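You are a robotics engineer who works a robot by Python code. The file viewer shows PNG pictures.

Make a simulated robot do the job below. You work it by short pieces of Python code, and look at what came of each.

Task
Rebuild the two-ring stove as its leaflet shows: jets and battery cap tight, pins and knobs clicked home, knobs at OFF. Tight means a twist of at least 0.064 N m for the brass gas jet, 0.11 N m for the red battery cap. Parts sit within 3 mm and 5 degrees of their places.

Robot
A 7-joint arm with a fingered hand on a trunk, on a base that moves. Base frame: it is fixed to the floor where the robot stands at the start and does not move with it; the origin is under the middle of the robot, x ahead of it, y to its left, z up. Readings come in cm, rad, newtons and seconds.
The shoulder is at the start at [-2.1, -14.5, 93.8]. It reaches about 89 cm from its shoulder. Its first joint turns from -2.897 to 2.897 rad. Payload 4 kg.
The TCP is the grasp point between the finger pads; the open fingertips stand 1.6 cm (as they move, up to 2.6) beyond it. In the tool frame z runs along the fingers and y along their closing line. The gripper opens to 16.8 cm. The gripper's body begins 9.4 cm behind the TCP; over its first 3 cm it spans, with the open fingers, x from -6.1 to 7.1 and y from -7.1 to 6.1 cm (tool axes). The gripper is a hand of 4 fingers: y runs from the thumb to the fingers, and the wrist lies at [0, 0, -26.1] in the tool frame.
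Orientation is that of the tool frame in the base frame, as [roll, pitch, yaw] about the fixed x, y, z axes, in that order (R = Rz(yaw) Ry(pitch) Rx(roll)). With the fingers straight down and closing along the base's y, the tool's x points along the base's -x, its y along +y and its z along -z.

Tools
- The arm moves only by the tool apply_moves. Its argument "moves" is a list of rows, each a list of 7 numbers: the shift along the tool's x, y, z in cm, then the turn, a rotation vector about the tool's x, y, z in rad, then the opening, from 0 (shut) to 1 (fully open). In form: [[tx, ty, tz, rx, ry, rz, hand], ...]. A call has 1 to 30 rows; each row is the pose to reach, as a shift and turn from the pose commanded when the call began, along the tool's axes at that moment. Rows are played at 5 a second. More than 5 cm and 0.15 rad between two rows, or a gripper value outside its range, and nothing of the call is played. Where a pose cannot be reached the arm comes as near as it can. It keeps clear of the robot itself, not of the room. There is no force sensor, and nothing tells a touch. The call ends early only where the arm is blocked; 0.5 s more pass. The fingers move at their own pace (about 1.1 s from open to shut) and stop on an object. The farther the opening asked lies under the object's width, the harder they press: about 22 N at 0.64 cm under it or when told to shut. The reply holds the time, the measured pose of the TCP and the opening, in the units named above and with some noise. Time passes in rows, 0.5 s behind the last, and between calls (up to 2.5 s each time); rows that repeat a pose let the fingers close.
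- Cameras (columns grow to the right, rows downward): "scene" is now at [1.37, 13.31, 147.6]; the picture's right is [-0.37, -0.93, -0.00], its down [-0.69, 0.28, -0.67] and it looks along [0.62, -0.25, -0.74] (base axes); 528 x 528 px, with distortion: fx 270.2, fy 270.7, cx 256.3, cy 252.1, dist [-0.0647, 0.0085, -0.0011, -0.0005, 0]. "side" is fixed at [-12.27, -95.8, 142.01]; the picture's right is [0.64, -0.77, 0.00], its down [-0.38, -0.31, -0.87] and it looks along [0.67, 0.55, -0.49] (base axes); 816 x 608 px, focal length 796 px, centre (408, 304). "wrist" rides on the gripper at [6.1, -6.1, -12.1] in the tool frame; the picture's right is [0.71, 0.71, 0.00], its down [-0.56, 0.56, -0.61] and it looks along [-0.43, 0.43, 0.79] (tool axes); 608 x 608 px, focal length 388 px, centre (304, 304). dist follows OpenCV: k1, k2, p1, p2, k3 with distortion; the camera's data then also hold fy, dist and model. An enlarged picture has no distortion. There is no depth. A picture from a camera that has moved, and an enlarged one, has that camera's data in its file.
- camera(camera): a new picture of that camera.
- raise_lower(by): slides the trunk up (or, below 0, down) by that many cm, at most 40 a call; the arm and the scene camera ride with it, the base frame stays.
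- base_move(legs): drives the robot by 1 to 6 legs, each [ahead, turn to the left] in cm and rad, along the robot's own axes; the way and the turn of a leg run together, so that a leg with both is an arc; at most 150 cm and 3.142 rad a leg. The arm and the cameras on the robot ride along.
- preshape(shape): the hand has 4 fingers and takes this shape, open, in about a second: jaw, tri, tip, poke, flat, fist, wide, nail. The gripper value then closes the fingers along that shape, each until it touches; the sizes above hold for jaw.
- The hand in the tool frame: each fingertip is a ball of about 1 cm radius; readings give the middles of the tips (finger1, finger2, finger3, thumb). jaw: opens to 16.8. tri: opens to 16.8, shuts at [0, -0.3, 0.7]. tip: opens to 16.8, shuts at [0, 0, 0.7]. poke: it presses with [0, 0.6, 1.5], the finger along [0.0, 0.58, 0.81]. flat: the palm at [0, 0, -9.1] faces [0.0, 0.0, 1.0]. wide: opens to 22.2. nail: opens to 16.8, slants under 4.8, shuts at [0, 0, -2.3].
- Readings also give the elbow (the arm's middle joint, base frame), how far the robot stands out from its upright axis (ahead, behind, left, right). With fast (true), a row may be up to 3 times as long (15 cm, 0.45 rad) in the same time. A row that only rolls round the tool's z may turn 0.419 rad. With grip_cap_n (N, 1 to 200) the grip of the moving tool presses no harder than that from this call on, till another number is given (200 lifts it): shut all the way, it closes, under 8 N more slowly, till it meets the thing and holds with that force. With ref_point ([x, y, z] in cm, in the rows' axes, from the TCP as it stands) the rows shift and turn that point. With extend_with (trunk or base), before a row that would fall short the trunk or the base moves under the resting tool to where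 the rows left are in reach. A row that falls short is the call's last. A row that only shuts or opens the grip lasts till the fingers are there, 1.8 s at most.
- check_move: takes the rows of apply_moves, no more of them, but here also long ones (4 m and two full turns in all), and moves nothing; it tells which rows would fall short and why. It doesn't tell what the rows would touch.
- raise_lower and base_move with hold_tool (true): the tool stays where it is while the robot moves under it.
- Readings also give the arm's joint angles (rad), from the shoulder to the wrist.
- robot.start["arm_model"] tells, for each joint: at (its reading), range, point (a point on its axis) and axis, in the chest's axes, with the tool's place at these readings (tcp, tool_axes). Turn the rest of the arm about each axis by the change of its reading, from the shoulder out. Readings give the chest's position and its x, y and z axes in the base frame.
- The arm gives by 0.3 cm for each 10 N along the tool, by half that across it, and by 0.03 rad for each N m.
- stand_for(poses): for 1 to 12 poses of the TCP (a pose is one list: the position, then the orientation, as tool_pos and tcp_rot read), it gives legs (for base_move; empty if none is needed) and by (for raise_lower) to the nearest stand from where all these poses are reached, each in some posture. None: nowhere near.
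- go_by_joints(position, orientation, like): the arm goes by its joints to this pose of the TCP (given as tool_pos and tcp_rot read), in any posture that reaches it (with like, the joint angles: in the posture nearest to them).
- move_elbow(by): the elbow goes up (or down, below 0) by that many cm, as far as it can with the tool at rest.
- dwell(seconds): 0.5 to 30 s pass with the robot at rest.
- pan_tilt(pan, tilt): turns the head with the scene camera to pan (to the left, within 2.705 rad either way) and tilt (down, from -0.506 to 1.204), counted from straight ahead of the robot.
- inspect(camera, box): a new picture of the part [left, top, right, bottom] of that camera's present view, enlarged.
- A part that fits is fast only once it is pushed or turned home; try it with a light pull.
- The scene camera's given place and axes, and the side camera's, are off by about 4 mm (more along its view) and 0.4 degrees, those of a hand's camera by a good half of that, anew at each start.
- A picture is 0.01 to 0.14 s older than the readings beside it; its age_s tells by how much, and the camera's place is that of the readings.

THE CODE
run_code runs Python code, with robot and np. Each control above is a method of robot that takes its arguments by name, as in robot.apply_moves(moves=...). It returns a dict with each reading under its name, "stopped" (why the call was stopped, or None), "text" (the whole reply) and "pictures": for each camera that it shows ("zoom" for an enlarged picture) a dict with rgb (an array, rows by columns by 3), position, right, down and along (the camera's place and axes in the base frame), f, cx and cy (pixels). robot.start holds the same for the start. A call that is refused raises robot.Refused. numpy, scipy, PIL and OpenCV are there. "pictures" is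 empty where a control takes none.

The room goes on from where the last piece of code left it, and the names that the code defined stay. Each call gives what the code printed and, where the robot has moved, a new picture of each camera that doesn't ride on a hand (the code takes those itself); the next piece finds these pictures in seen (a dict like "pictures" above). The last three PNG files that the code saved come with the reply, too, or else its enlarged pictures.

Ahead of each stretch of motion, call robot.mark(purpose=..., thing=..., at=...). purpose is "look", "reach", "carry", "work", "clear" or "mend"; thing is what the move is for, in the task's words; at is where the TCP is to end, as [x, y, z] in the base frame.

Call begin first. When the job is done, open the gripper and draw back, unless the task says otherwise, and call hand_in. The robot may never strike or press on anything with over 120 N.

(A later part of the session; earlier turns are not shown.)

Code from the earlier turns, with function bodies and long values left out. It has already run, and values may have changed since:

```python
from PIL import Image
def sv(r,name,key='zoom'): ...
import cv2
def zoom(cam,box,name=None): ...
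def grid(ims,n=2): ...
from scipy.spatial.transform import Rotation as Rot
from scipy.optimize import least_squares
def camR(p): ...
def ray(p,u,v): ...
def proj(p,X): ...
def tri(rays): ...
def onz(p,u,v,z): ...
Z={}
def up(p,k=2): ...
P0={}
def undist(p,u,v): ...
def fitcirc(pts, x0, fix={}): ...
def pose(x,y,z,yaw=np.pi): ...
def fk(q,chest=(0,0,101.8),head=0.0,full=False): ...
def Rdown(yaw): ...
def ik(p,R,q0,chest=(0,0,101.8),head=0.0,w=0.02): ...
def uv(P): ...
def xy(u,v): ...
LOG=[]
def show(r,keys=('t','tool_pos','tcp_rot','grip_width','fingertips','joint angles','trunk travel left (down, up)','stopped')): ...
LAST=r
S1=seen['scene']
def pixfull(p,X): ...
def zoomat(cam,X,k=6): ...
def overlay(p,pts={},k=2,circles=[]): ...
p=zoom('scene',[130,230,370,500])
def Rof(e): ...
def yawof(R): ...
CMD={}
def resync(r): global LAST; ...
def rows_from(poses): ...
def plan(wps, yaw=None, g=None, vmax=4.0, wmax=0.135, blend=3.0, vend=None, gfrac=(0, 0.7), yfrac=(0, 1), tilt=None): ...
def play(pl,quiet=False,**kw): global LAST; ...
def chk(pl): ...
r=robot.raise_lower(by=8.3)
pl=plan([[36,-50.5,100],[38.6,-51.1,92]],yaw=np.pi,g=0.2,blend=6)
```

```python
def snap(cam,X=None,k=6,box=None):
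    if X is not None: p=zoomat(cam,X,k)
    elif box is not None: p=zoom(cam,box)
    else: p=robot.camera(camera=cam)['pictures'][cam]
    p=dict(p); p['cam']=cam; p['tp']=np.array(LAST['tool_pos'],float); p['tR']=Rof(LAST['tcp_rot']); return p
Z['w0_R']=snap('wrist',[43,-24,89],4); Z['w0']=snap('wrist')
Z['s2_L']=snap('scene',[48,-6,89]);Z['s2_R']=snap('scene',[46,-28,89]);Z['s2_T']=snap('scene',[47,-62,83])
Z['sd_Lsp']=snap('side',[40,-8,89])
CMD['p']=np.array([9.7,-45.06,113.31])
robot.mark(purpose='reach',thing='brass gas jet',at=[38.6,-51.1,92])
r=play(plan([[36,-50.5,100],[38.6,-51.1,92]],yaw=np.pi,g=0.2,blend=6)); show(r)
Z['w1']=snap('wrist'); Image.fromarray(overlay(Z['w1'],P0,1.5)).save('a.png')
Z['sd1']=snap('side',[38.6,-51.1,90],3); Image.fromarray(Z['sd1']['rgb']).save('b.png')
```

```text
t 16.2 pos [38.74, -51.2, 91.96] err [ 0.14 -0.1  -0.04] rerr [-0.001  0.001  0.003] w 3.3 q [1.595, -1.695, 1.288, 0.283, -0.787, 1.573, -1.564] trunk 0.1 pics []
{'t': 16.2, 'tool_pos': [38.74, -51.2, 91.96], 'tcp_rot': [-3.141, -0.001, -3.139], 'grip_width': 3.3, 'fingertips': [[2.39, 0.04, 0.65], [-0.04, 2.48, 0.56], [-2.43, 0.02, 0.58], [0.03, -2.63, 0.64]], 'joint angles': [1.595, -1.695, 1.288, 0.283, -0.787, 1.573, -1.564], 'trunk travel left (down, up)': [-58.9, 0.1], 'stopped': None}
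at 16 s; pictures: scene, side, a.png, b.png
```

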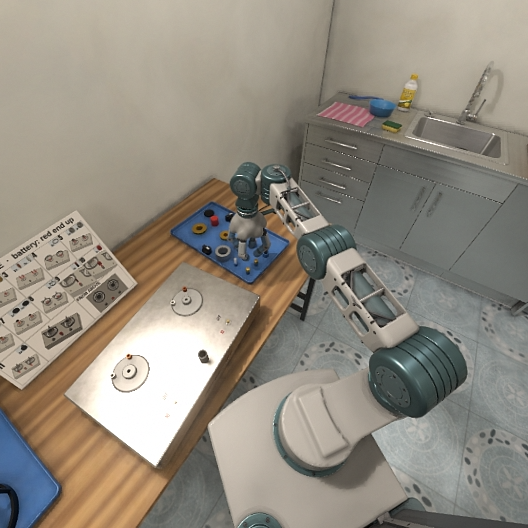

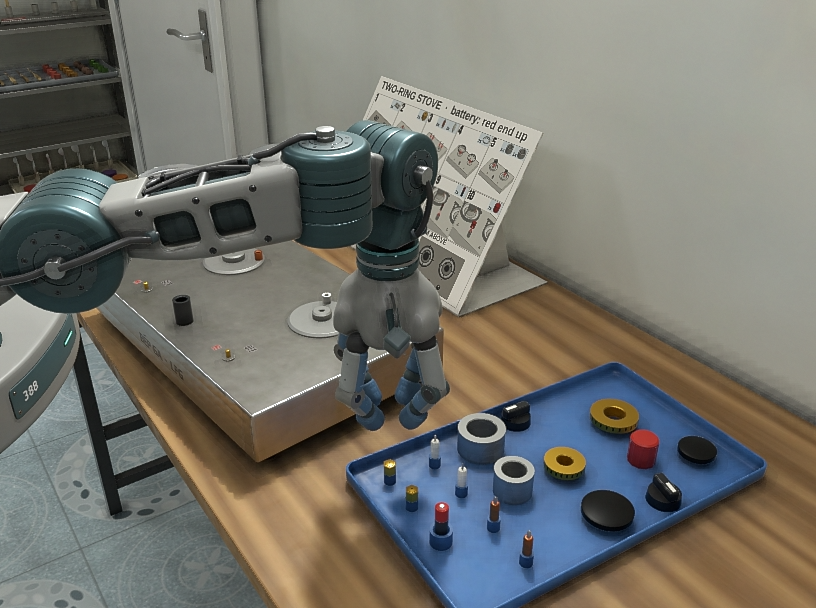

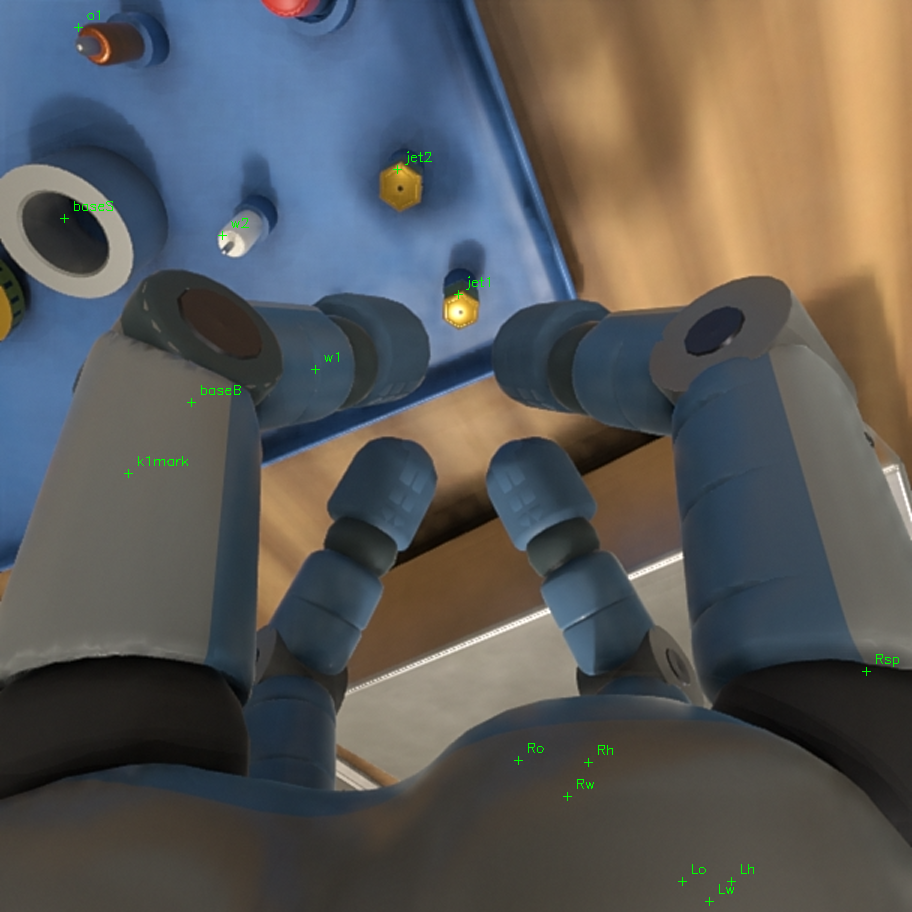

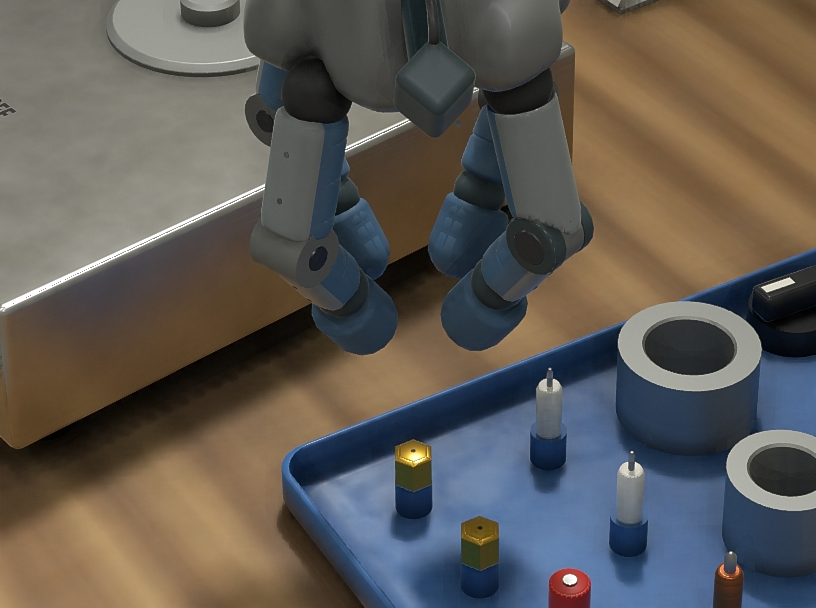

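```python
from scipy import ndimage as ndi
def edgefit(p,c,search=0.0,win=6,arc=None,rfree=True,sig=1.0,minq=0.25,mask=None):
    # c=[x,y,z,r]; returns refined c (z fixed), pixel of centre, rms, share of inliers
    im=ndi.gaussian_filter(p['rgb'].astype(float),(sig,sig,0)); H,W=im.shape[:2]
    th=np.linspace(0,2*np.pi,120,endpoint=False) if arc is None else np.linspace(arc[0],arc[1],80)
    def ell(c,dr=0): return proj(p,np.c_[c[0]+(c[3]+dr)*np.cos(th),c[1]+(c[3]+dr)*np.sin(th),c[2]+0*th])
    def normals(c):
        q=ell(c); t=proj(p,np.c_[c[0]+c[3]*np.cos(th+1e-3),c[1]+c[3]*np.sin(th+1e-3),c[2]+0*th])-q
        t/=np.linalg.norm(t,axis=1)[:,None]; return q,np.c_[t[:,1],-t[:,0]]
    def samp(q): return np.stack([ndi.map_coordinates(im[...,k],[q[...,1]-0.5,q[...,0]-0.5],order=1,mode='nearest') for k in range(3)],-1)
    c=np.array(c,float)
    if search>0:
        q,n=normals(c); sc=np.linalg.norm(ell(c,0.1)-q,axis=1).max()*10; S=int(search*sc); best=None
        st=max(1,S//25); g=np.arange(-S,S+1,st); D=np.stack(np.meshgrid(g,g),-1).reshape(-1,1,2)
        a=np.linalg.norm(samp(q+D+n*(st+0.5))-samp(q+D-n*(st+0.5)),axis=-1); s=np.sqrt(a).mean(1); d=D[s.argmax(),0]
        c[:3]=onz(p,*(proj(p,c[:3])+d),c[2])
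    for w in (win,max(2,win/2),max(2,win/2)):
        q,n=normals(c); o=np.arange(-w,w+.01,0.25); Q=q[:,None]+o[None,:,None]*n[:,None]
        a=np.linalg.norm(samp(Q+0.5*n[:,None])-samp(Q-0.5*n[:,None]),axis=-1); i=a.argmax(1); m=a.max(1); E=Q[np.arange(len(i)),i]
        ok=(m>minq*np.median(m))&(i>0)&(i<len(o)-1)&(E[:,0]>2)&(E[:,0]<W-2)&(E[:,1]>2)&(E[:,1]<H-2)
        def res(x):
            cc=[x[0],x[1],c[2],x[2] if rfree else c[3]]; return (((E-ell(cc))*n).sum(1))[ok]
        s=least_squares(res,[c[0],c[1],c[3]],loss='cauchy',f_scale=0.6,x_scale=0.02); c=np.array([s.x[0],s.x[1],c[2],s.x[2] if rfree else c[3]])
    return c,proj(p,c[:3]),np.median(np.abs(s.fun)),(np.abs(s.fun)<1).sum()/len(th)
def crop(p,uvc,half,out=200,circles=[],marks=[]):
    k=out/(2*half); M=np.array([[k,0,-(uvc[0]-half)*k+0.5*k-0.5],[0,k,-(uvc[1]-half)*k+0.5*k-0.5]])
    im=cv2.warpAffine(p['rgb'],M,(out,out),flags=cv2.INTER_CUBIC); th=np.linspace(0,2*np.pi,25)
    for c in circles:
        q=(proj(p,np.c_[c[0]+c[3]*np.cos(th),c[1]+c[3]*np.sin(th),c[2]+0*th])-(np.array(uvc)-half))*k-0.5
        for a in q: cv2.circle(im,(int(round(a[0])),int(round(a[1]))),1,(255,0,255),-1)
    for m in marks:
        a=(np.array(m)-(np.array(uvc)-half))*k-0.5; cv2.drawMarker(im,(int(round(a[0])),int(round(a[1]))),(0,255,0),cv2.MARKER_CROSS,7,1)
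    return im
def mosaic(ims,n=6):
    ims=list(ims)
    while len(ims)%n: ims.append(np.zeros_like(ims[0]))
    return grid(ims,n)
Z['w1a']=snap('wrist',box=[0,0,340,240])
Z['w1b']=snap('wrist',box=[235,95,345,235])
Z['sd_tr1']=snap('side',box=[440,400,576,501])
RAD={'baseB':2.68,'baseS':2.15,'ringB':2.93,'ringS':2.3,'Lw':0.6,'Lo':0.6,'Rw':0.6,'Ro':0.6,'tube':1.15,'Lh':0.45,'Rh':0.45}
todo=[('sa0','baseB'),('sa2','baseS'),('sa2','ringS'),('sa2','ringB'),('sb0','Lh'),('sb0','Lw'),('sb0','Lo'),('sb1','Rh'),('sb1','Rw'),('sb1','Ro'),('sb2','tube')]
ims=[]
for n,k in todo:
    c,q,e,f=edgefit(Z[n],[*P0[k],RAD[k]],search=0.1,win=5); print(n,k,c,q,round(e,2),round(f,2))
    sc=np.linalg.norm(proj(Z[n],c[:3]+np.array(Z[n]['right'])*c[3])-q)
    ims.append(crop(Z[n],q,sc*1.5,circles=[c],marks=[q]))
Image.fromarray(mosaic(ims)).save('a.png')
Image.fromarray(Z['w1b']['rgb']).save('b.png')
Image.fromarray(overlay(Z['w0_R'],P0,1.5)).save('c.png')
print(robot.check_move(moves=rows_from([(np.array([38.6,-51.1,83.0]),Rdown(np.pi),0.2)]))['text'])
```

```text
sa0 baseB [ 49.958 -55.669  83.519   2.778] [671.394 167.218] 0.22 0.97
sa2 baseS [ 46.217 -62.547  83.615   2.179] [123.855 439.818] 0.25 1.0
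sa2 ringS [ 52.757 -65.224  82.008   2.326] [381.981 393.635] 0.24 1.0
sa2 ringB [ 64.407 -65.5    81.941   2.919] [635.402 152.498] 0.25 0.99
sb0 Lh [54.046 -7.164 89.674  0.436] [373.904 301.918] 0.24 0.9
sb0 Lw [57.189 -4.944 89.857  0.599] [424.285 208.654] 0.25 1.0
sb0 Lo [ 56.216 -10.34   89.897   0.594] [568.543 299.385] 0.24 0.84
sb1 Rh [ 50.    -29.884  89.824   0.433] [402.895 247.299] 0.24 0.88
sb1 Rw [ 53.156 -27.647  89.99    0.598] [439.575 127.374] 0.02 1.0
sb1 Ro [ 52.183 -33.029  90.036   0.594] [628.286 245.825] 0.24 0.94
sb2 tube [ 38.248 -16.239  91.716   1.139] [232.914 176.467] 0.24 0.86
every row is in reach
fingertips at the last pose, as now bent (base frame): [[36.2, -51.1, 82.4], [38.6, -48.7, 82.4], [41.0, -51.1, 82.4], [38.6, -53.7, 82.4]]
at 16 s; pictures: scene, side, a.png, b.png, c.png
```

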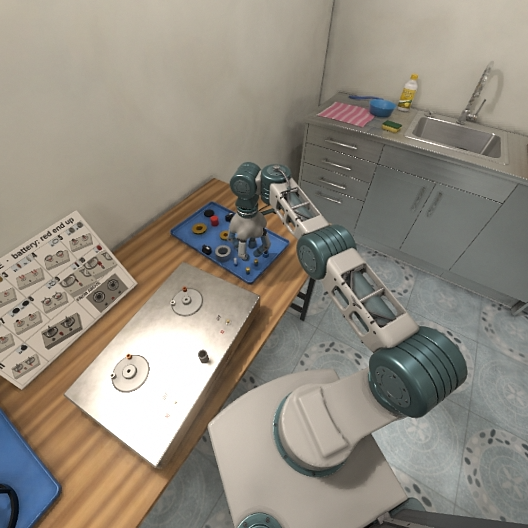

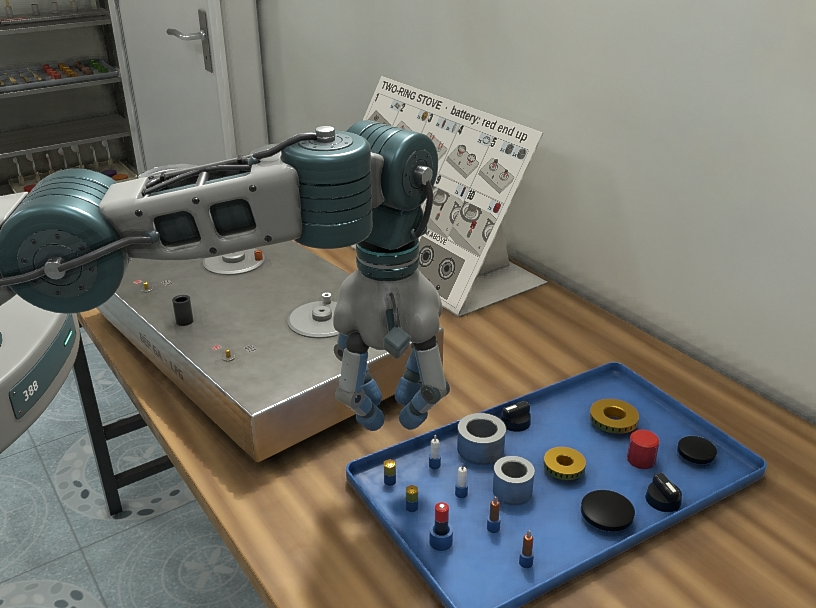

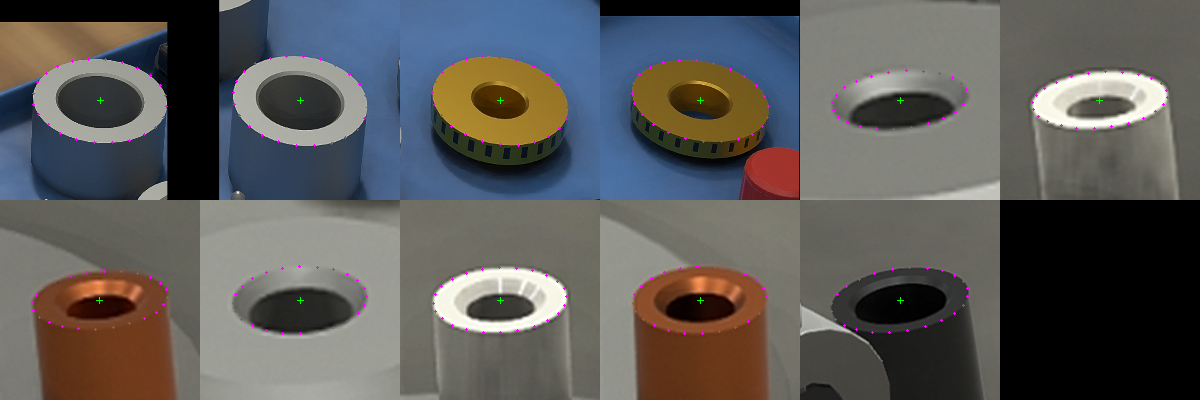

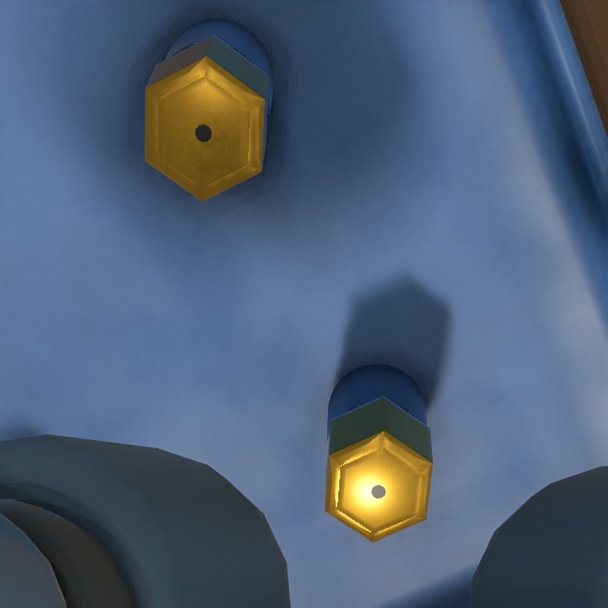

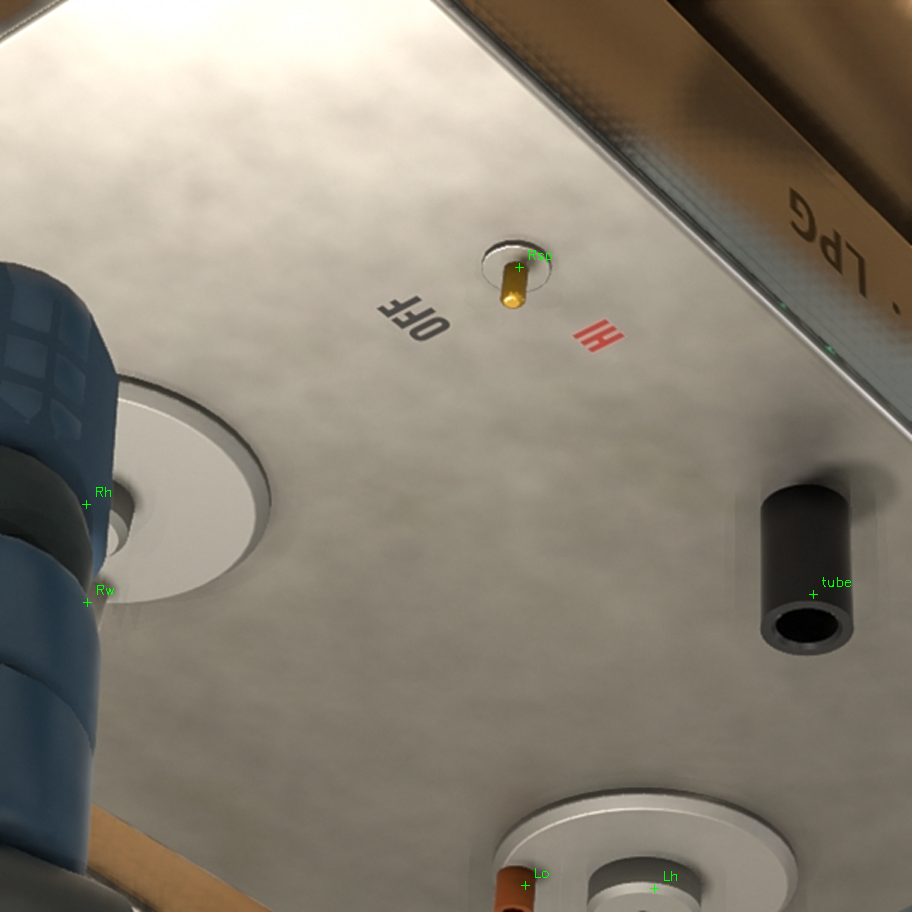

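```python
RAD={'baseB':2.78,'baseS':2.18,'ringB':2.92,'ringS':2.325,'Lw':0.6,'Lo':0.6,'Rw':0.6,'Ro':0.6,'tube':1.14,'Lh':0.435,'Rh':0.435}
for n in Z:
    if 'cam' not in Z[n]: Z[n]=dict(Z[n]); Z[n]['cam']='side' if n[:2] in('sa','sb','sd') else 'scene'
    Z[n].setdefault('stand',0 if (n[:3]=='sc_' or Z[n]['cam']=='side') else 1)
OBS={}
def addc(n,k,ims,search=0.8,X=None,**kw):
    X=P0[k] if X is None else X
    c,q,e,f=edgefit(Z[n],[*X,RAD[k]],search=search,win=4,**kw)
    sc=np.linalg.norm(proj(Z[n],c[:3]+np.array(Z[n]['right'])*c[3])-q)
    im=crop(Z[n],q,sc*1.5,out=120,circles=[c],marks=[q]); cv2.putText(im,n+' '+k,(2,10),0,0.35,(255,255,0),1); ims.append(im)
    if f>0.6 and abs(c[3]/RAD[k]-1)<0.05: OBS[(n,k)]=(q,0.5)
    else: print('bad',n,k,c,e,f)
ims=[]
for n,k in todo: addc(n,k,[],search=0.1)
for n,ks in [('sc_tray1',['baseB','baseS','ringS','ringB']),('sc_L',['Lh','Lw','Lo']),('sc_R',['Rh','Rw','Ro','tube'])]:
    for k in ks: addc(n,k,ims,search=0.15)
for n,ks in [('s1_T',['baseB','baseS','ringS','ringB']),('s1_L',['Lh','Lw','Lo']),('s1_R',['Rh','Rw','Ro','tube']),('s2_T',['baseB','baseS','ringS','ringB']),('s2_L',['Lh','Lw','Lo']),('s2_R',['Rh','Rw','Ro','tube']),('w0_R',['tube']),('w1a',['baseS'])]:
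    for k in ks: addc(n,k,ims,search=0.9)
Image.fromarray(mosaic(ims,9)).save('a.png')
```

```text
bad sc_L Lo [ 56.194 -10.306  89.897   0.394] 0.032827937942113916 0.7916666666666666
bad sc_R Rh [ 49.839 -29.798  89.824   0.346] 0.23045251043327594 0.85
bad sc_R Ro [ 52.231 -33.098  90.036   0.496] 0.4505153975512625 0.8083333333333333
bad s1_R Ro [ 52.039 -32.477  90.036   0.494] 0.39972232284145626 0.75
bad s1_R tube [ 37.942 -15.474  91.716   1.156] 0.16730685555042646 0.225
bad s2_L Lw [56.968 -4.192 89.857  0.603] 0.21579558555874684 0.5583333333333333
bad s2_L Lo [55.892 -9.638 89.897  0.517] 0.5375257767489848 0.6666666666666666
bad s2_R Ro [ 51.993 -32.304  90.036   0.396] 0.22350493583394493 0.7416666666666667
bad s2_R tube [ 37.895 -15.425  91.716   1.146] 0.007201914218566451 0.325
at 16 s; pictures: a.png
```

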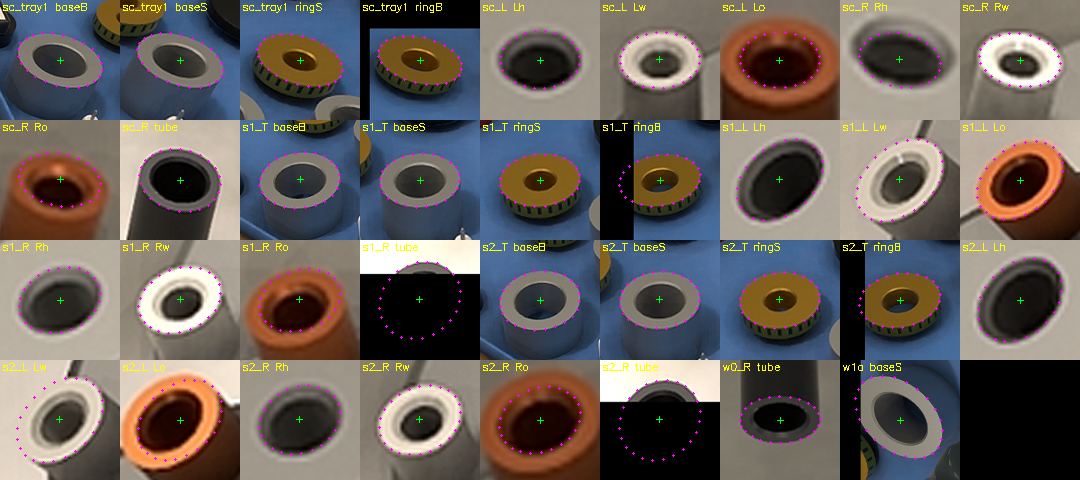

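```python
def blob(p,u,v,rad):
    g=p['rgb'].astype(float)[...,0]; g=ndi.gaussian_filter(g,0.7); H,W=g.shape
    yy,xx=np.mgrid[0:H,0:W]+0.5
    for it in range(3):
        d=np.hypot(xx-u,yy-v); m=d<rad*1.8; ring=(d>rad*1.5)&(d<rad*2.2); lo=g[m].min(); hi=np.percentile(g[ring],20)
        w=np.clip((0.5*(lo+hi)-g)/(0.15*(hi-lo)+1e-6)+0.5,0,1)*m; u,v=(w*xx).sum()/w.sum(),(w*yy).sum()/w.sum()
    return np.array([u,v])
for n,k,u,v,rad in [('sa0','jet1',118,378,5),('sa0','jet2',251,532,5),('sc_tray1','jet1',149.5,325.5,2),('sc_tray1','jet2',231,323,2),('s1_T','jet1',337,432.5,2),('s1_T','jet2',391,382,2),('w1b','jet1',378.5,492,7),('w1b','jet2',203.5,133,9)]:
    q=blob(Z[n],u,v,rad); print(n,k,q); OBS[(n,k)]=(q,0.5)
OBS[('w0_R','Rsp')]=(np.array([513,299])/1.5,2.0); OBS[('sb2','Rsp')]=(np.array([516,487.]),2.0); OBS[('sc_R','Rsp')]=(np.array([717,715.])/2,1.0)
CAL={c:np.zeros(6) for c in('side','scene','wrist')}; CAL['st0']=np.zeros(3)
LM={k:np.array(v) for k,v in P0.items()}
def fix(p,cal=None,dp=None):
    cal=cal or CAL; R=camR(p); e=cal[p['cam']]; pos=np.array(p['position'],float)+R.T@e[:3]; R=Rot.from_rotvec(e[3:]).as_matrix()@R
    if p['cam']=='scene' and p.get('stand',1)==0:
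        s=cal['st0']; pos=pos+[s[0],s[1],0]; R=R@Rot.from_euler('z',-s[2]).as_matrix()
    if dp is not None: pos=pos+dp[:3]; R=Rot.from_rotvec(dp[3:]).as_matrix()@R
    q=dict(p); q['position']=pos; q['right'],q['down'],q['along']=R; return q
LEVEL=[('Lh','Rh'),('Lw','Rw'),('Lw','Lo'),('Rw','Ro'),('jet1','jet2'),('baseB','baseS'),('ringB','ringS')]
HAND={}   # points fixed in the tool frame
EXTRA=[]
def BA(verbose=True,sp=0.02,sr=0.0005):
    ks=sorted({k for n,k in OBS}); ns=sorted({Z[n].get('grp',n) for n,k in OBS if Z[n]['cam']!='side'})
    x0=np.r_[CAL['side'],CAL['scene'],CAL['wrist'],CAL['st0'],np.concatenate([HAND[k] if k in HAND else LM[k] for k in ks]),np.zeros(6*len(ns))]
    def un(x): return {'side':x[:6],'scene':x[6:12],'wrist':x[12:18],'st0':x[18:21]},dict(zip(ks,x[21:21+3*len(ks)].reshape(-1,3))),dict(zip(ns,x[21+3*len(ks):].reshape(-1,6)))
    pics=sorted({n for n,k in OBS}); RR={n:camR(Z[n]) for n in pics}
    def res(x):
        cal,L,D=un(x); out=[]; cc={}; Re={c:Rot.from_rotvec(cal[c][3:]).as_matrix() for c in('side','scene','wrist')}
        def small(w): return np.array([[1,-w[2],w[1]],[w[2],1,-w[0]],[-w[1],w[0],1]])
        for n in pics:
            p=Z[n]; R=RR[n]; e=cal[p['cam']]; pos=p['position']+R.T@e[:3]; R=Re[p['cam']]@R
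            if p['cam']=='scene' and p.get('stand',1)==0: s=cal['st0']; pos=pos+[s[0],s[1],0]; R=R@small([0,0,-s[2]])
            if p['cam']!='side': d=D[p.get('grp',n)]; pos=pos+d[:3]; R=small(d[3:])@R
            cc[n]=(pos,R)
        for (n,k),(q,s) in OBS.items():
            p=Z[n]; X=L[k]; 
            if k in HAND: X=p['tp']+p['tR']@X; s=np.hypot(s,0.02*p['f']/np.linalg.norm(X-p['position'])) if p['cam']=='side' else s
            c=cc[n][1]@(X-cc[n][0]); out+=[(p['cx']+p['f']*c[0]/c[2]-q[0])/s,(p['cy']+p['f']*c[1]/c[2]-q[1])/s]
        for c,f in(('side',1),('scene',1),('wrist',0.6)): out+=list(cal[c]/(f*np.array([.3,.3,.5,.005,.005,.005])))
        out+=list(cal['st0']/[0.3,0.3,0.004])
        for a,b in LEVEL:
            if a in L and b in L: out.append((L[a][2]-L[b][2])/0.01)
        for f in EXTRA: out+=list(f(L))
        for k in ks: out+=list((L[k]-(HAND[k] if k in HAND else LM[k]))/20)
        for n in ns: out+=list(D[n]/np.array([sp]*3+[sr]*3))
        return np.array(out)
    sc=np.r_[[.1,.1,.1,.001,.001,.001]*3,.1,.1,.001,[.1]*3*len(ks),[.1,.1,.1,.001,.001,.001]*len(ns)]
    s=least_squares(res,x0,x_scale=sc,loss='soft_l1',f_scale=2.0,max_nfev=12); cal,L,D=un(s.x); CAL.update(cal)
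    sd=np.sqrt(np.diag(np.linalg.inv(s.jac.T@s.jac)))
    for i,k in enumerate(ks):
        (HAND if k in HAND else LM)[k]=L[k]
        if verbose: print(k,L[k],'+-',np.round(sd[21+3*i:24+3*i],2))
    if verbose:
        for c in CAL: print(c,np.round(CAL[c],4).tolist())
    rr=s.fun[:2*len(OBS)].reshape(-1,2); print('rms',np.sqrt((rr**2).mean()),[(k,np.round(a,1)) for k,a in zip(OBS,rr) if np.abs(a).max()>2.5])
    return D
for n in ('sc_tray1','sc_L','sc_R'): Z[n]['grp']='sc0'
for n in ('s1_T','s1_L','s1_R'): Z[n]['grp']='sc1'
for n in ('s2_T','s2_L','s2_R'): Z[n]['grp']='sc2'
for n in ('w1a','w1b'): Z[n]['grp']='w1'
D=BA()
```

```text
sa0 jet1 [118.331 378.455]
sa0 jet2 [251.915 532.569]
sc_tray1 jet1 [149.628 324.936]
sc_tray1 jet2 [231.317 322.266]
s1_T jet1 [337.024 432.601]
s1_T jet2 [390.841 381.947]
w1b jet1 [378.669 491.731]
w1b jet2 [203.54  133.454]
Lh [54.036 -7.104 89.719] +- [0.23 0.23 0.26]
Lo [ 56.245 -10.251  89.9  ] +- [0.23 0.23 0.27]
Lw [57.193 -4.88  89.905] +- [0.24 0.24 0.27]
Rh [ 50.007 -29.821  89.791] +- [0.2  0.2  0.25]
Ro [ 52.196 -32.963  90.013] +- [0.2  0.2  0.26]
Rsp [ 36.233 -27.536  89.537] +- [0.18 0.19 0.25]
Rw [ 53.149 -27.607  90.   ] +- [0.21 0.2  0.26]
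baseB [ 49.849 -55.693  83.606] +- [0.2  0.2  0.27]
baseS [ 46.172 -62.56   83.617] +- [0.2  0.21 0.27]
jet1 [ 38.746 -51.023  83.159] +- [0.18 0.19 0.26]
jet2 [ 37.093 -55.574  83.161] +- [0.18 0.19 0.26]
ringB [ 64.388 -65.485  81.976] +- [0.24 0.23 0.29]
ringS [ 52.743 -65.2    81.982] +- [0.21 0.22 0.29]
tube [ 38.237 -16.191  91.745] +- [0.19 0.2  0.24]
side [-0.0356, 0.0236, -0.0588, -0.0003, -0.0, -0.0007]
scene [0.0078, -0.21, 0.2124, -0.0014, -0.0003, -0.0008]
wrist [-0.0014, -0.3813, 0.0176, -0.0013, -0.0004, 0.0002]
st0 [-0.0928, 0.072, 0.0]
rms 2.3868887181367304 [(('sa2', 'ringB'), array([ 0.9, -3.3])), (('sb1', 'Rh'), array([0.3, 2.9])), (('sc_R', 'tube'), array([ 0.4, -3. ])), (('s1_L', 'Lh'), array([-0.4, -3.2])), (('s1_L', 'Lw'), array([ 0.9, -3.4])), (('s2_L', 'Lh'), array([-0.2, -5.1])), (('w0_R', 'tube'), array([  4. , -11.5])), (('w1a', 'baseS'), array([ 7.6, -1.5])), (('sa0', 'jet1'), array([-3.4, -2.6])), (('sa0', 'jet2'), array([-1.7,  3.8])), (('s1_T', 'jet1'), array([-2.5, -1.6])), (('w1b', 'jet1'), array([-0.6, -3.5])), (('w1b', 'jet2'), array([ -0.9, -10.6]))]
at 16 s; pictures: none, as the robot has not moved
```

```python
import inspect, time
def BA(verbose=True,sp=0.02,sr=0.0005,it=8):
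    ks=sorted({k for n,k in OBS}); ns=sorted({Z[n].get('grp',n) for n,k in OBS if Z[n]['cam']!='side'})
    x=np.r_[CAL['side'],CAL['scene'],CAL['wrist'],CAL['st0'],np.concatenate([HAND[k] if k in HAND else LM[k] for k in ks]),np.zeros(6*len(ns))]
    def un(x): return {'side':x[:6],'scene':x[6:12],'wrist':x[12:18],'st0':x[18:21]},dict(zip(ks,x[21:21+3*len(ks)].reshape(-1,3))),dict(zip(ns,x[21+3*len(ks):].reshape(-1,6)))
    pics=sorted({n for n,k in OBS}); RR={n:camR(Z[n]) for n in pics}
    def small(w): return np.array([[1,-w[2],w[1]],[w[2],1,-w[0]],[-w[1],w[0],1]])
    def res(x):
        cal,L,D=un(x); out=[]; cc={}; Re={c:Rot.from_rotvec(cal[c][3:]).as_matrix() for c in('side','scene','wrist')}
        for n in pics:
            p=Z[n]; R=RR[n]; e=cal[p['cam']]; pos=p['position']+R.T@e[:3]; R=Re[p['cam']]@R
            if p['cam']=='scene' and p.get('stand',1)==0: s=cal['st0']; pos=pos+[s[0],s[1],0]; R=R@small([0,0,-s[2]])
            if p['cam']!='side': d=D[p.get('grp',n)]; pos=pos+d[:3]; R=small(d[3:])@R
            cc[n]=(pos,R)
        for (n,k),(q,s) in OBS.items():
            p=Z[n]; X=L[k]; 
            if k in HAND: X=p['tp']+p['tR']@X; s=np.hypot(s,0.02*p['f']/np.linalg.norm(X-p['position'])) if p['cam']=='side' else s
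            c=cc[n][1]@(X-cc[n][0]); out+=[(p['cx']+p['f']*c[0]/c[2]-q[0])/s,(p['cy']+p['f']*c[1]/c[2]-q[1])/s]
        for c,f in(('side',1),('scene',1),('wrist',0.6)): out+=list(cal[c]/(f*np.array([.3,.3,.5,.005,.005,.005])))
        out+=list(cal['st0']/[0.3,0.3,0.004])
        for a,b in LEVEL:
            if a in L and b in L: out.append((L[a][2]-L[b][2])/0.01)
        for f in EXTRA: out+=list(f(L))
        for k in ks: out+=list((L[k]-(HAND[k] if k in HAND else LM[k]))/20)
        for n in ns: out+=list(D[n]/np.array([sp]*3+[sr]*3))
        return np.array(out)
    m=2*len(OBS)
    for i in range(it):
        f=res(x)
        if i<2:
            J=np.stack([(res(x+np.eye(1,len(x),j)[0]*1e-6)-f)/1e-6 for j in range(len(x))],1)
        w=np.ones(len(f))
        if i>0: w[:m]=1/np.sqrt(np.maximum(1,np.abs(f[:m])/2))
        x=x-np.linalg.lstsq(J*w[:,None],f*w,rcond=None)[0]
    f=res(x); cal,L,D=un(x); CAL.update(cal); sd=np.sqrt(np.diag(np.linalg.inv(J.T@J)))
    for i,k in enumerate(ks):
        (HAND if k in HAND else LM)[k]=L[k]
        if verbose is True or (verbose and k in verbose): print(k,L[k],'+-',np.round(sd[21+3*i:24+3*i],2))
    if verbose:
        for c in CAL: print(c,np.round(CAL[c],4).tolist())
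    rr=f[:m].reshape(-1,2); print('rms',np.sqrt((rr**2).mean()),[(k,np.round(a,1).tolist()) for k,a in zip(OBS,rr) if np.abs(a).max()>2.5])
    return D
D=BA(); print(D)
for n in ('w0_R','w1b'):
    p=Z[n]; print(p['tR'].T@(p['position']-p['tp']), camR(p)@p['tR'])
```

```text
Lh [53.797 -6.987 90.378] +- [0.19 0.21 0.2 ]
Lo [ 55.987 -10.115  90.577] +- [0.19 0.21 0.2 ]
Lw [56.916 -4.786 90.577] +- [0.2  0.22 0.2 ]
Rh [ 49.895 -29.503  90.378] +- [0.17 0.17 0.2 ]
Ro [ 52.086 -32.627  90.576] +- [0.17 0.17 0.2 ]
Rsp [ 36.228 -27.147  90.019] +- [0.16 0.17 0.2 ]
Rw [ 53.016 -27.297  90.576] +- [0.17 0.18 0.2 ]
baseB [ 49.887 -55.215  84.027] +- [0.17 0.16 0.21]
baseS [ 46.232 -62.041  84.027] +- [0.17 0.16 0.21]
jet1 [ 38.798 -50.599  83.561] +- [0.15 0.15 0.21]
jet2 [ 37.205 -55.084  83.56 ] +- [0.15 0.15 0.21]
ringB [ 64.36  -64.996  82.43 ] +- [0.2  0.18 0.22]
ringS [ 52.769 -64.709  82.431] +- [0.18 0.17 0.22]
tube [ 38.158 -15.893  92.263] +- [0.16 0.18 0.19]
side [-0.3123, -0.2369, 0.095, -0.0031, 0.0007, 0.0002]
scene [-0.2188, -0.3123, 0.5839, -0.0023, -0.0002, -0.001]
wrist [0.0738, -0.073, 0.1529, -0.0014, -0.0053, 0.0023]
st0 [-0.2121, -0.014, -0.0001]
rms 0.19277269683833562 []
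{'sc0': array([-0.001, -0.   , -0.001,  0.   , -0.   ,  0.   ]), 'sc1': array([ 0.001,  0.003,  0.005, -0.   ,  0.   , -0.   ]), 'sc2': array([ 0.001, -0.005, -0.004,  0.   ,  0.   ,  0.   ]), 'w0_R': array([-0.005,  0.005, -0.001, -0.   , -0.   ,  0.   ]), 'w1': array([ 0.004, -0.004, -0.   ,  0.   ,  0.   , -0.   ])}
[  5.787  -6.151 -12.134] [[ 0.707  0.707 -0.001]
 [-0.558  0.558 -0.615]
 [-0.434  0.435  0.789]]
[  6.108  -6.111 -12.24 ] [[ 0.708  0.706 -0.001]
 [-0.558  0.559 -0.614]
 [-0.433  0.435  0.789]]
at 16 s; pictures: none, as the robot has not moved
```

```python
ps=[robot.camera(camera='wrist') for i in range(8)]
print([k for k in ps[0]])
ps=[r['pictures']['wrist'] for r in ps]
print(np.array([np.r_[p['position'],p['right'],p['along']] for p in ps]).round(4).tolist())
print(Z['w1']['position'],Z['w1a']['position'],Z['w1b']['position'],CMD['p'])
r=robot.check_move(moves=[[0,0,0,0,0,0,0.2]]); print(r['text'],[k for k in r])
```

```text
['stopped', 'text', 'taken', 'pictures']
[[32.66, -57.32, 104.21, -0.7101, 0.7041, 0.0013, 0.4309, 0.436, -0.7901], [32.66, -57.32, 104.21, -0.7101, 0.7041, 0.0013, 0.4309, 0.436, -0.7901], [32.66, -57.32, 104.21, -0.7101, 0.7041, 0.0013, 0.4309, 0.436, -0.7901], [32.66, -57.32, 104.21, -0.7101, 0.7041, 0.0013, 0.4309, 0.436, -0.7901], [32.66, -57.32, 104.21, -0.7101, 0.7041, 0.0013, 0.4309, 0.436, -0.7901], [32.66, -57.32, 104.21, -0.7101, 0.7041, 0.0013, 0.4309, 0.436, -0.7901], [32.66, -57.32, 104.21, -0.7101, 0.7041, 0.0013, 0.4309, 0.436, -0.7901], [32.66, -57.32, 104.21, -0.7101, 0.7041, 0.0013, 0.4309, 0.436, -0.7901]]
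[ 32.66 -57.32 104.21] [ 32.66 -57.32 104.21] [ 32.66 -57.32 104.21] [ 38.6 -51.1  92. ]
every row is in reach
fingertips at the last pose, as now bent (base frame): [[36.2, -51.1, 91.4], [38.6, -48.7, 91.4], [41.0, -51.1, 91.4], [38.6, -53.7, 91.4]] ['stopped', 'text', 'every row is in reach', 'fingertips at the last pose, as now bent (base frame)', 'pictures']
at 16 s; pictures: scene, side
```

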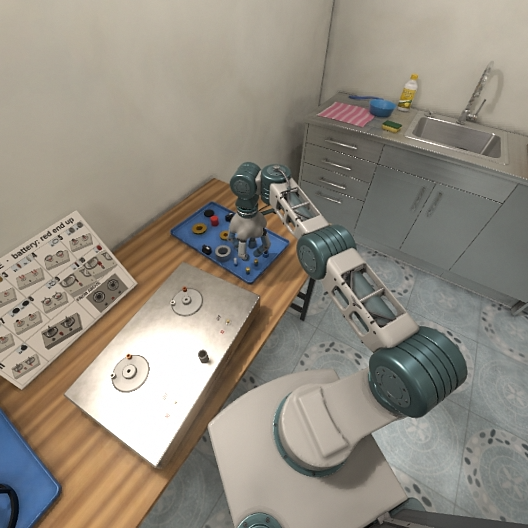

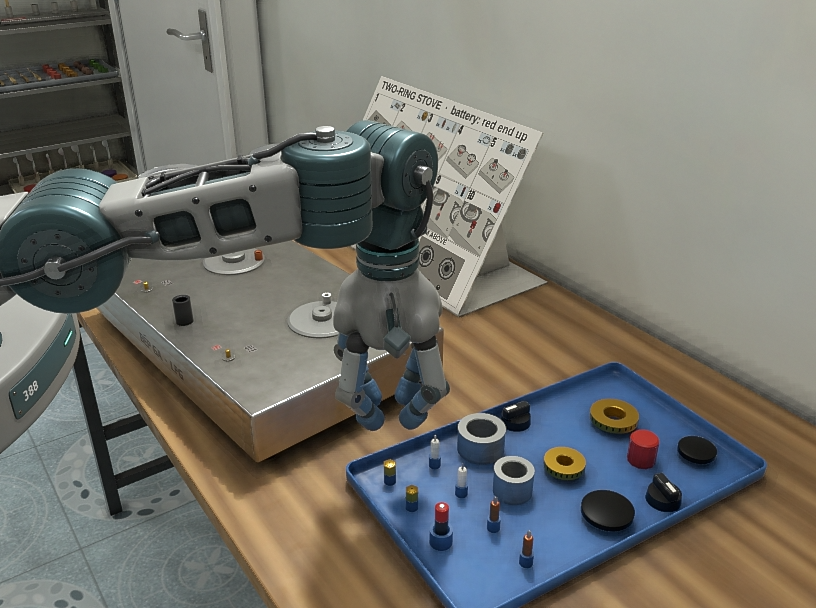

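```python
WOFF=np.array([6.1,-6.1,-12.1]); a_=np.array([-6.1,6.1,15.66*0+1.0]); 
WR=np.array([[0.70711,0.70711,0],[-0.5577,0.5577,-0.6147],[-0.4347,0.4347,0.7888]]); U_,_,V_=np.linalg.svd(WR); WR=U_@V_
def toolfrom(p):
    R=camR(p).T@WR; return np.array(p['position'])-R@WOFF,R
def toolnow(): return toolfrom(robot.camera(camera='wrist')['pictures']['wrist'])
def snap(cam,X=None,k=6,box=None):
    if X is not None: p=zoomat(cam,X,k)
    elif box is not None: p=zoom(cam,box)
    else: p=robot.camera(camera=cam)['pictures'][cam]
    p=dict(p); p['cam']=cam; p['tp'],p['tR']=toolfrom(p) if cam=='wrist' else toolnow(); p['grp']=cam+str(tuple(p['position'])); return p
def status():
    p,R=toolnow(); print('tool(cam)',p,'err',np.round(p-CMD['p'],2),'rerr',np.round(Rot.from_matrix(R@CMD['R'].T).as_rotvec(),4)); return p,R
status()
robot.mark(purpose='reach',thing='brass gas jet',at=[38.8,-50.6,86.2])
r=play(plan([[38.75,-50.55,86.2]],yaw=np.radians(200),g=0.16)); print(r['fingertips']); status()
```

```text
tool(cam) [ 38.704 -51.203  92.091] err [ 0.1  -0.1   0.09] rerr [-0.001  0.003  0.004]
t 17.4 pos [38.69, -50.65, 86.18] err [-0.06 -0.1  -0.02] rerr [-0.004  0.002  0.006] w 2.62 q [1.574, -1.667, 1.511, 0.056, -0.969, 1.576, -1.742] trunk 0.1 pics []
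[[2.26, 0.02, 0.71], [0.03, 2.35, 0.68], [-2.32, 0.04, 0.75], [-0.04, -2.31, 0.68]]
tool(cam) [ 38.704 -50.658  86.259] err [-0.05 -0.11  0.06] rerr [-0.005  0.004  0.006]
at 17 s; pictures: scene, side
```

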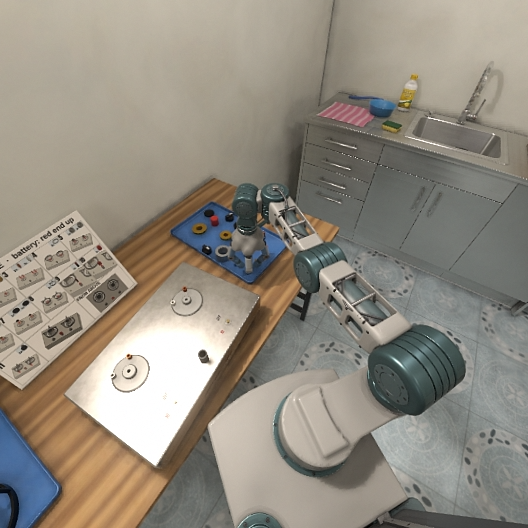

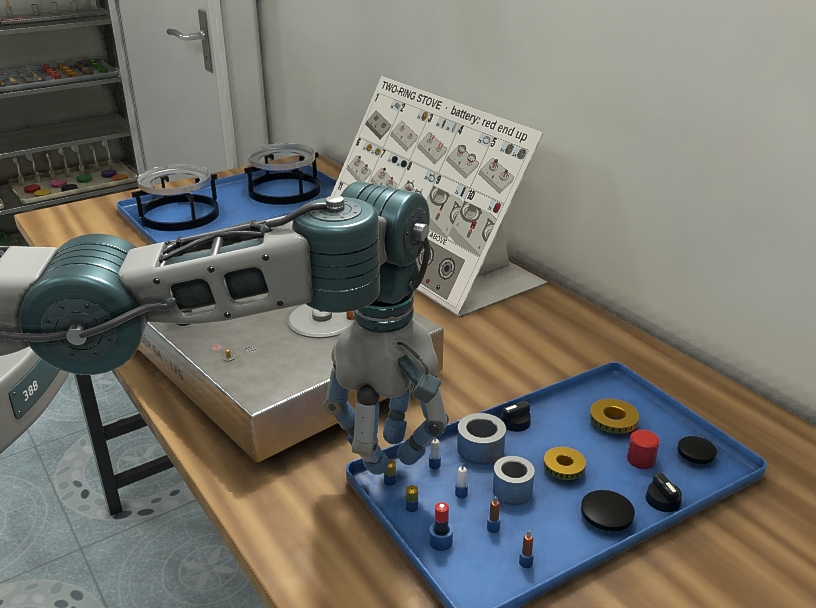

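```python
status()
Z['w2']=snap('wrist'); Z['w2a']=snap('wrist',LM['jet1'],5); Z['w2b']=snap('wrist',LM['jet2'],5); Z['w2c']=snap('wrist',LM['baseS'],3)
Z['sd2']=snap('side',[38.8,-50.6,85],6)
Image.fromarray(np.hstack([overlay(fix(Z['w2']),LM,1),overlay(fix(Z['w2a']),LM,1)])).save('a.png')
tp,tR=toolnow(); F={'f%d'%i:tp+tR@np.array(f) for i,f in enumerate(LAST['fingertips'])}; F['ax']=tp+tR@[0,0,0.7]
Image.fromarray(overlay(fix(Z['sd2']),{**LM,**F},1)).save('b.png')
```

```text
tool(cam) [ 38.704 -50.658  86.259] err [-0.05 -0.11  0.06] rerr [-0.005  0.004  0.006]
at 17 s; pictures: a.png, b.png
```

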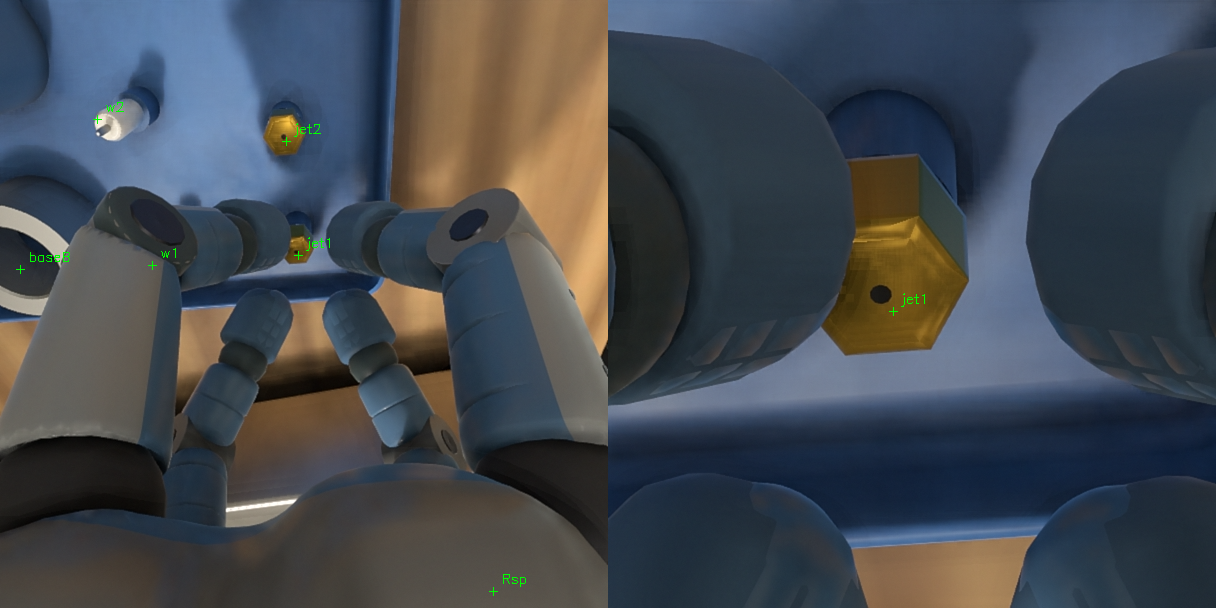

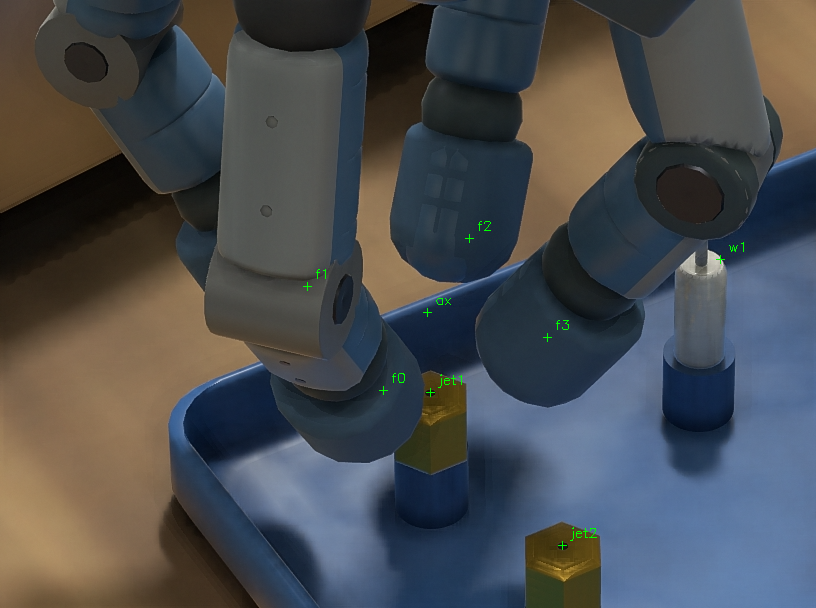

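```python
Z['s3a']=snap('scene',[38.7,-50.6,89],6); Z['sd2b']=snap('side',[38.7,-50.6,92],5)
Image.fromarray(overlay(fix(Z['s3a']),{'j':LM['jet1'],**F},2)).save('a.png')
Image.fromarray(Z['sd2b']['rgb']).save('b.png')
Z['w2d']=snap('wrist',box=[100,170,540,500])
Image.fromarray(up(Z['w2d'],1.8)).save('c.png')
```

```text
at 17 s; pictures: a.png, b.png, c.png
```

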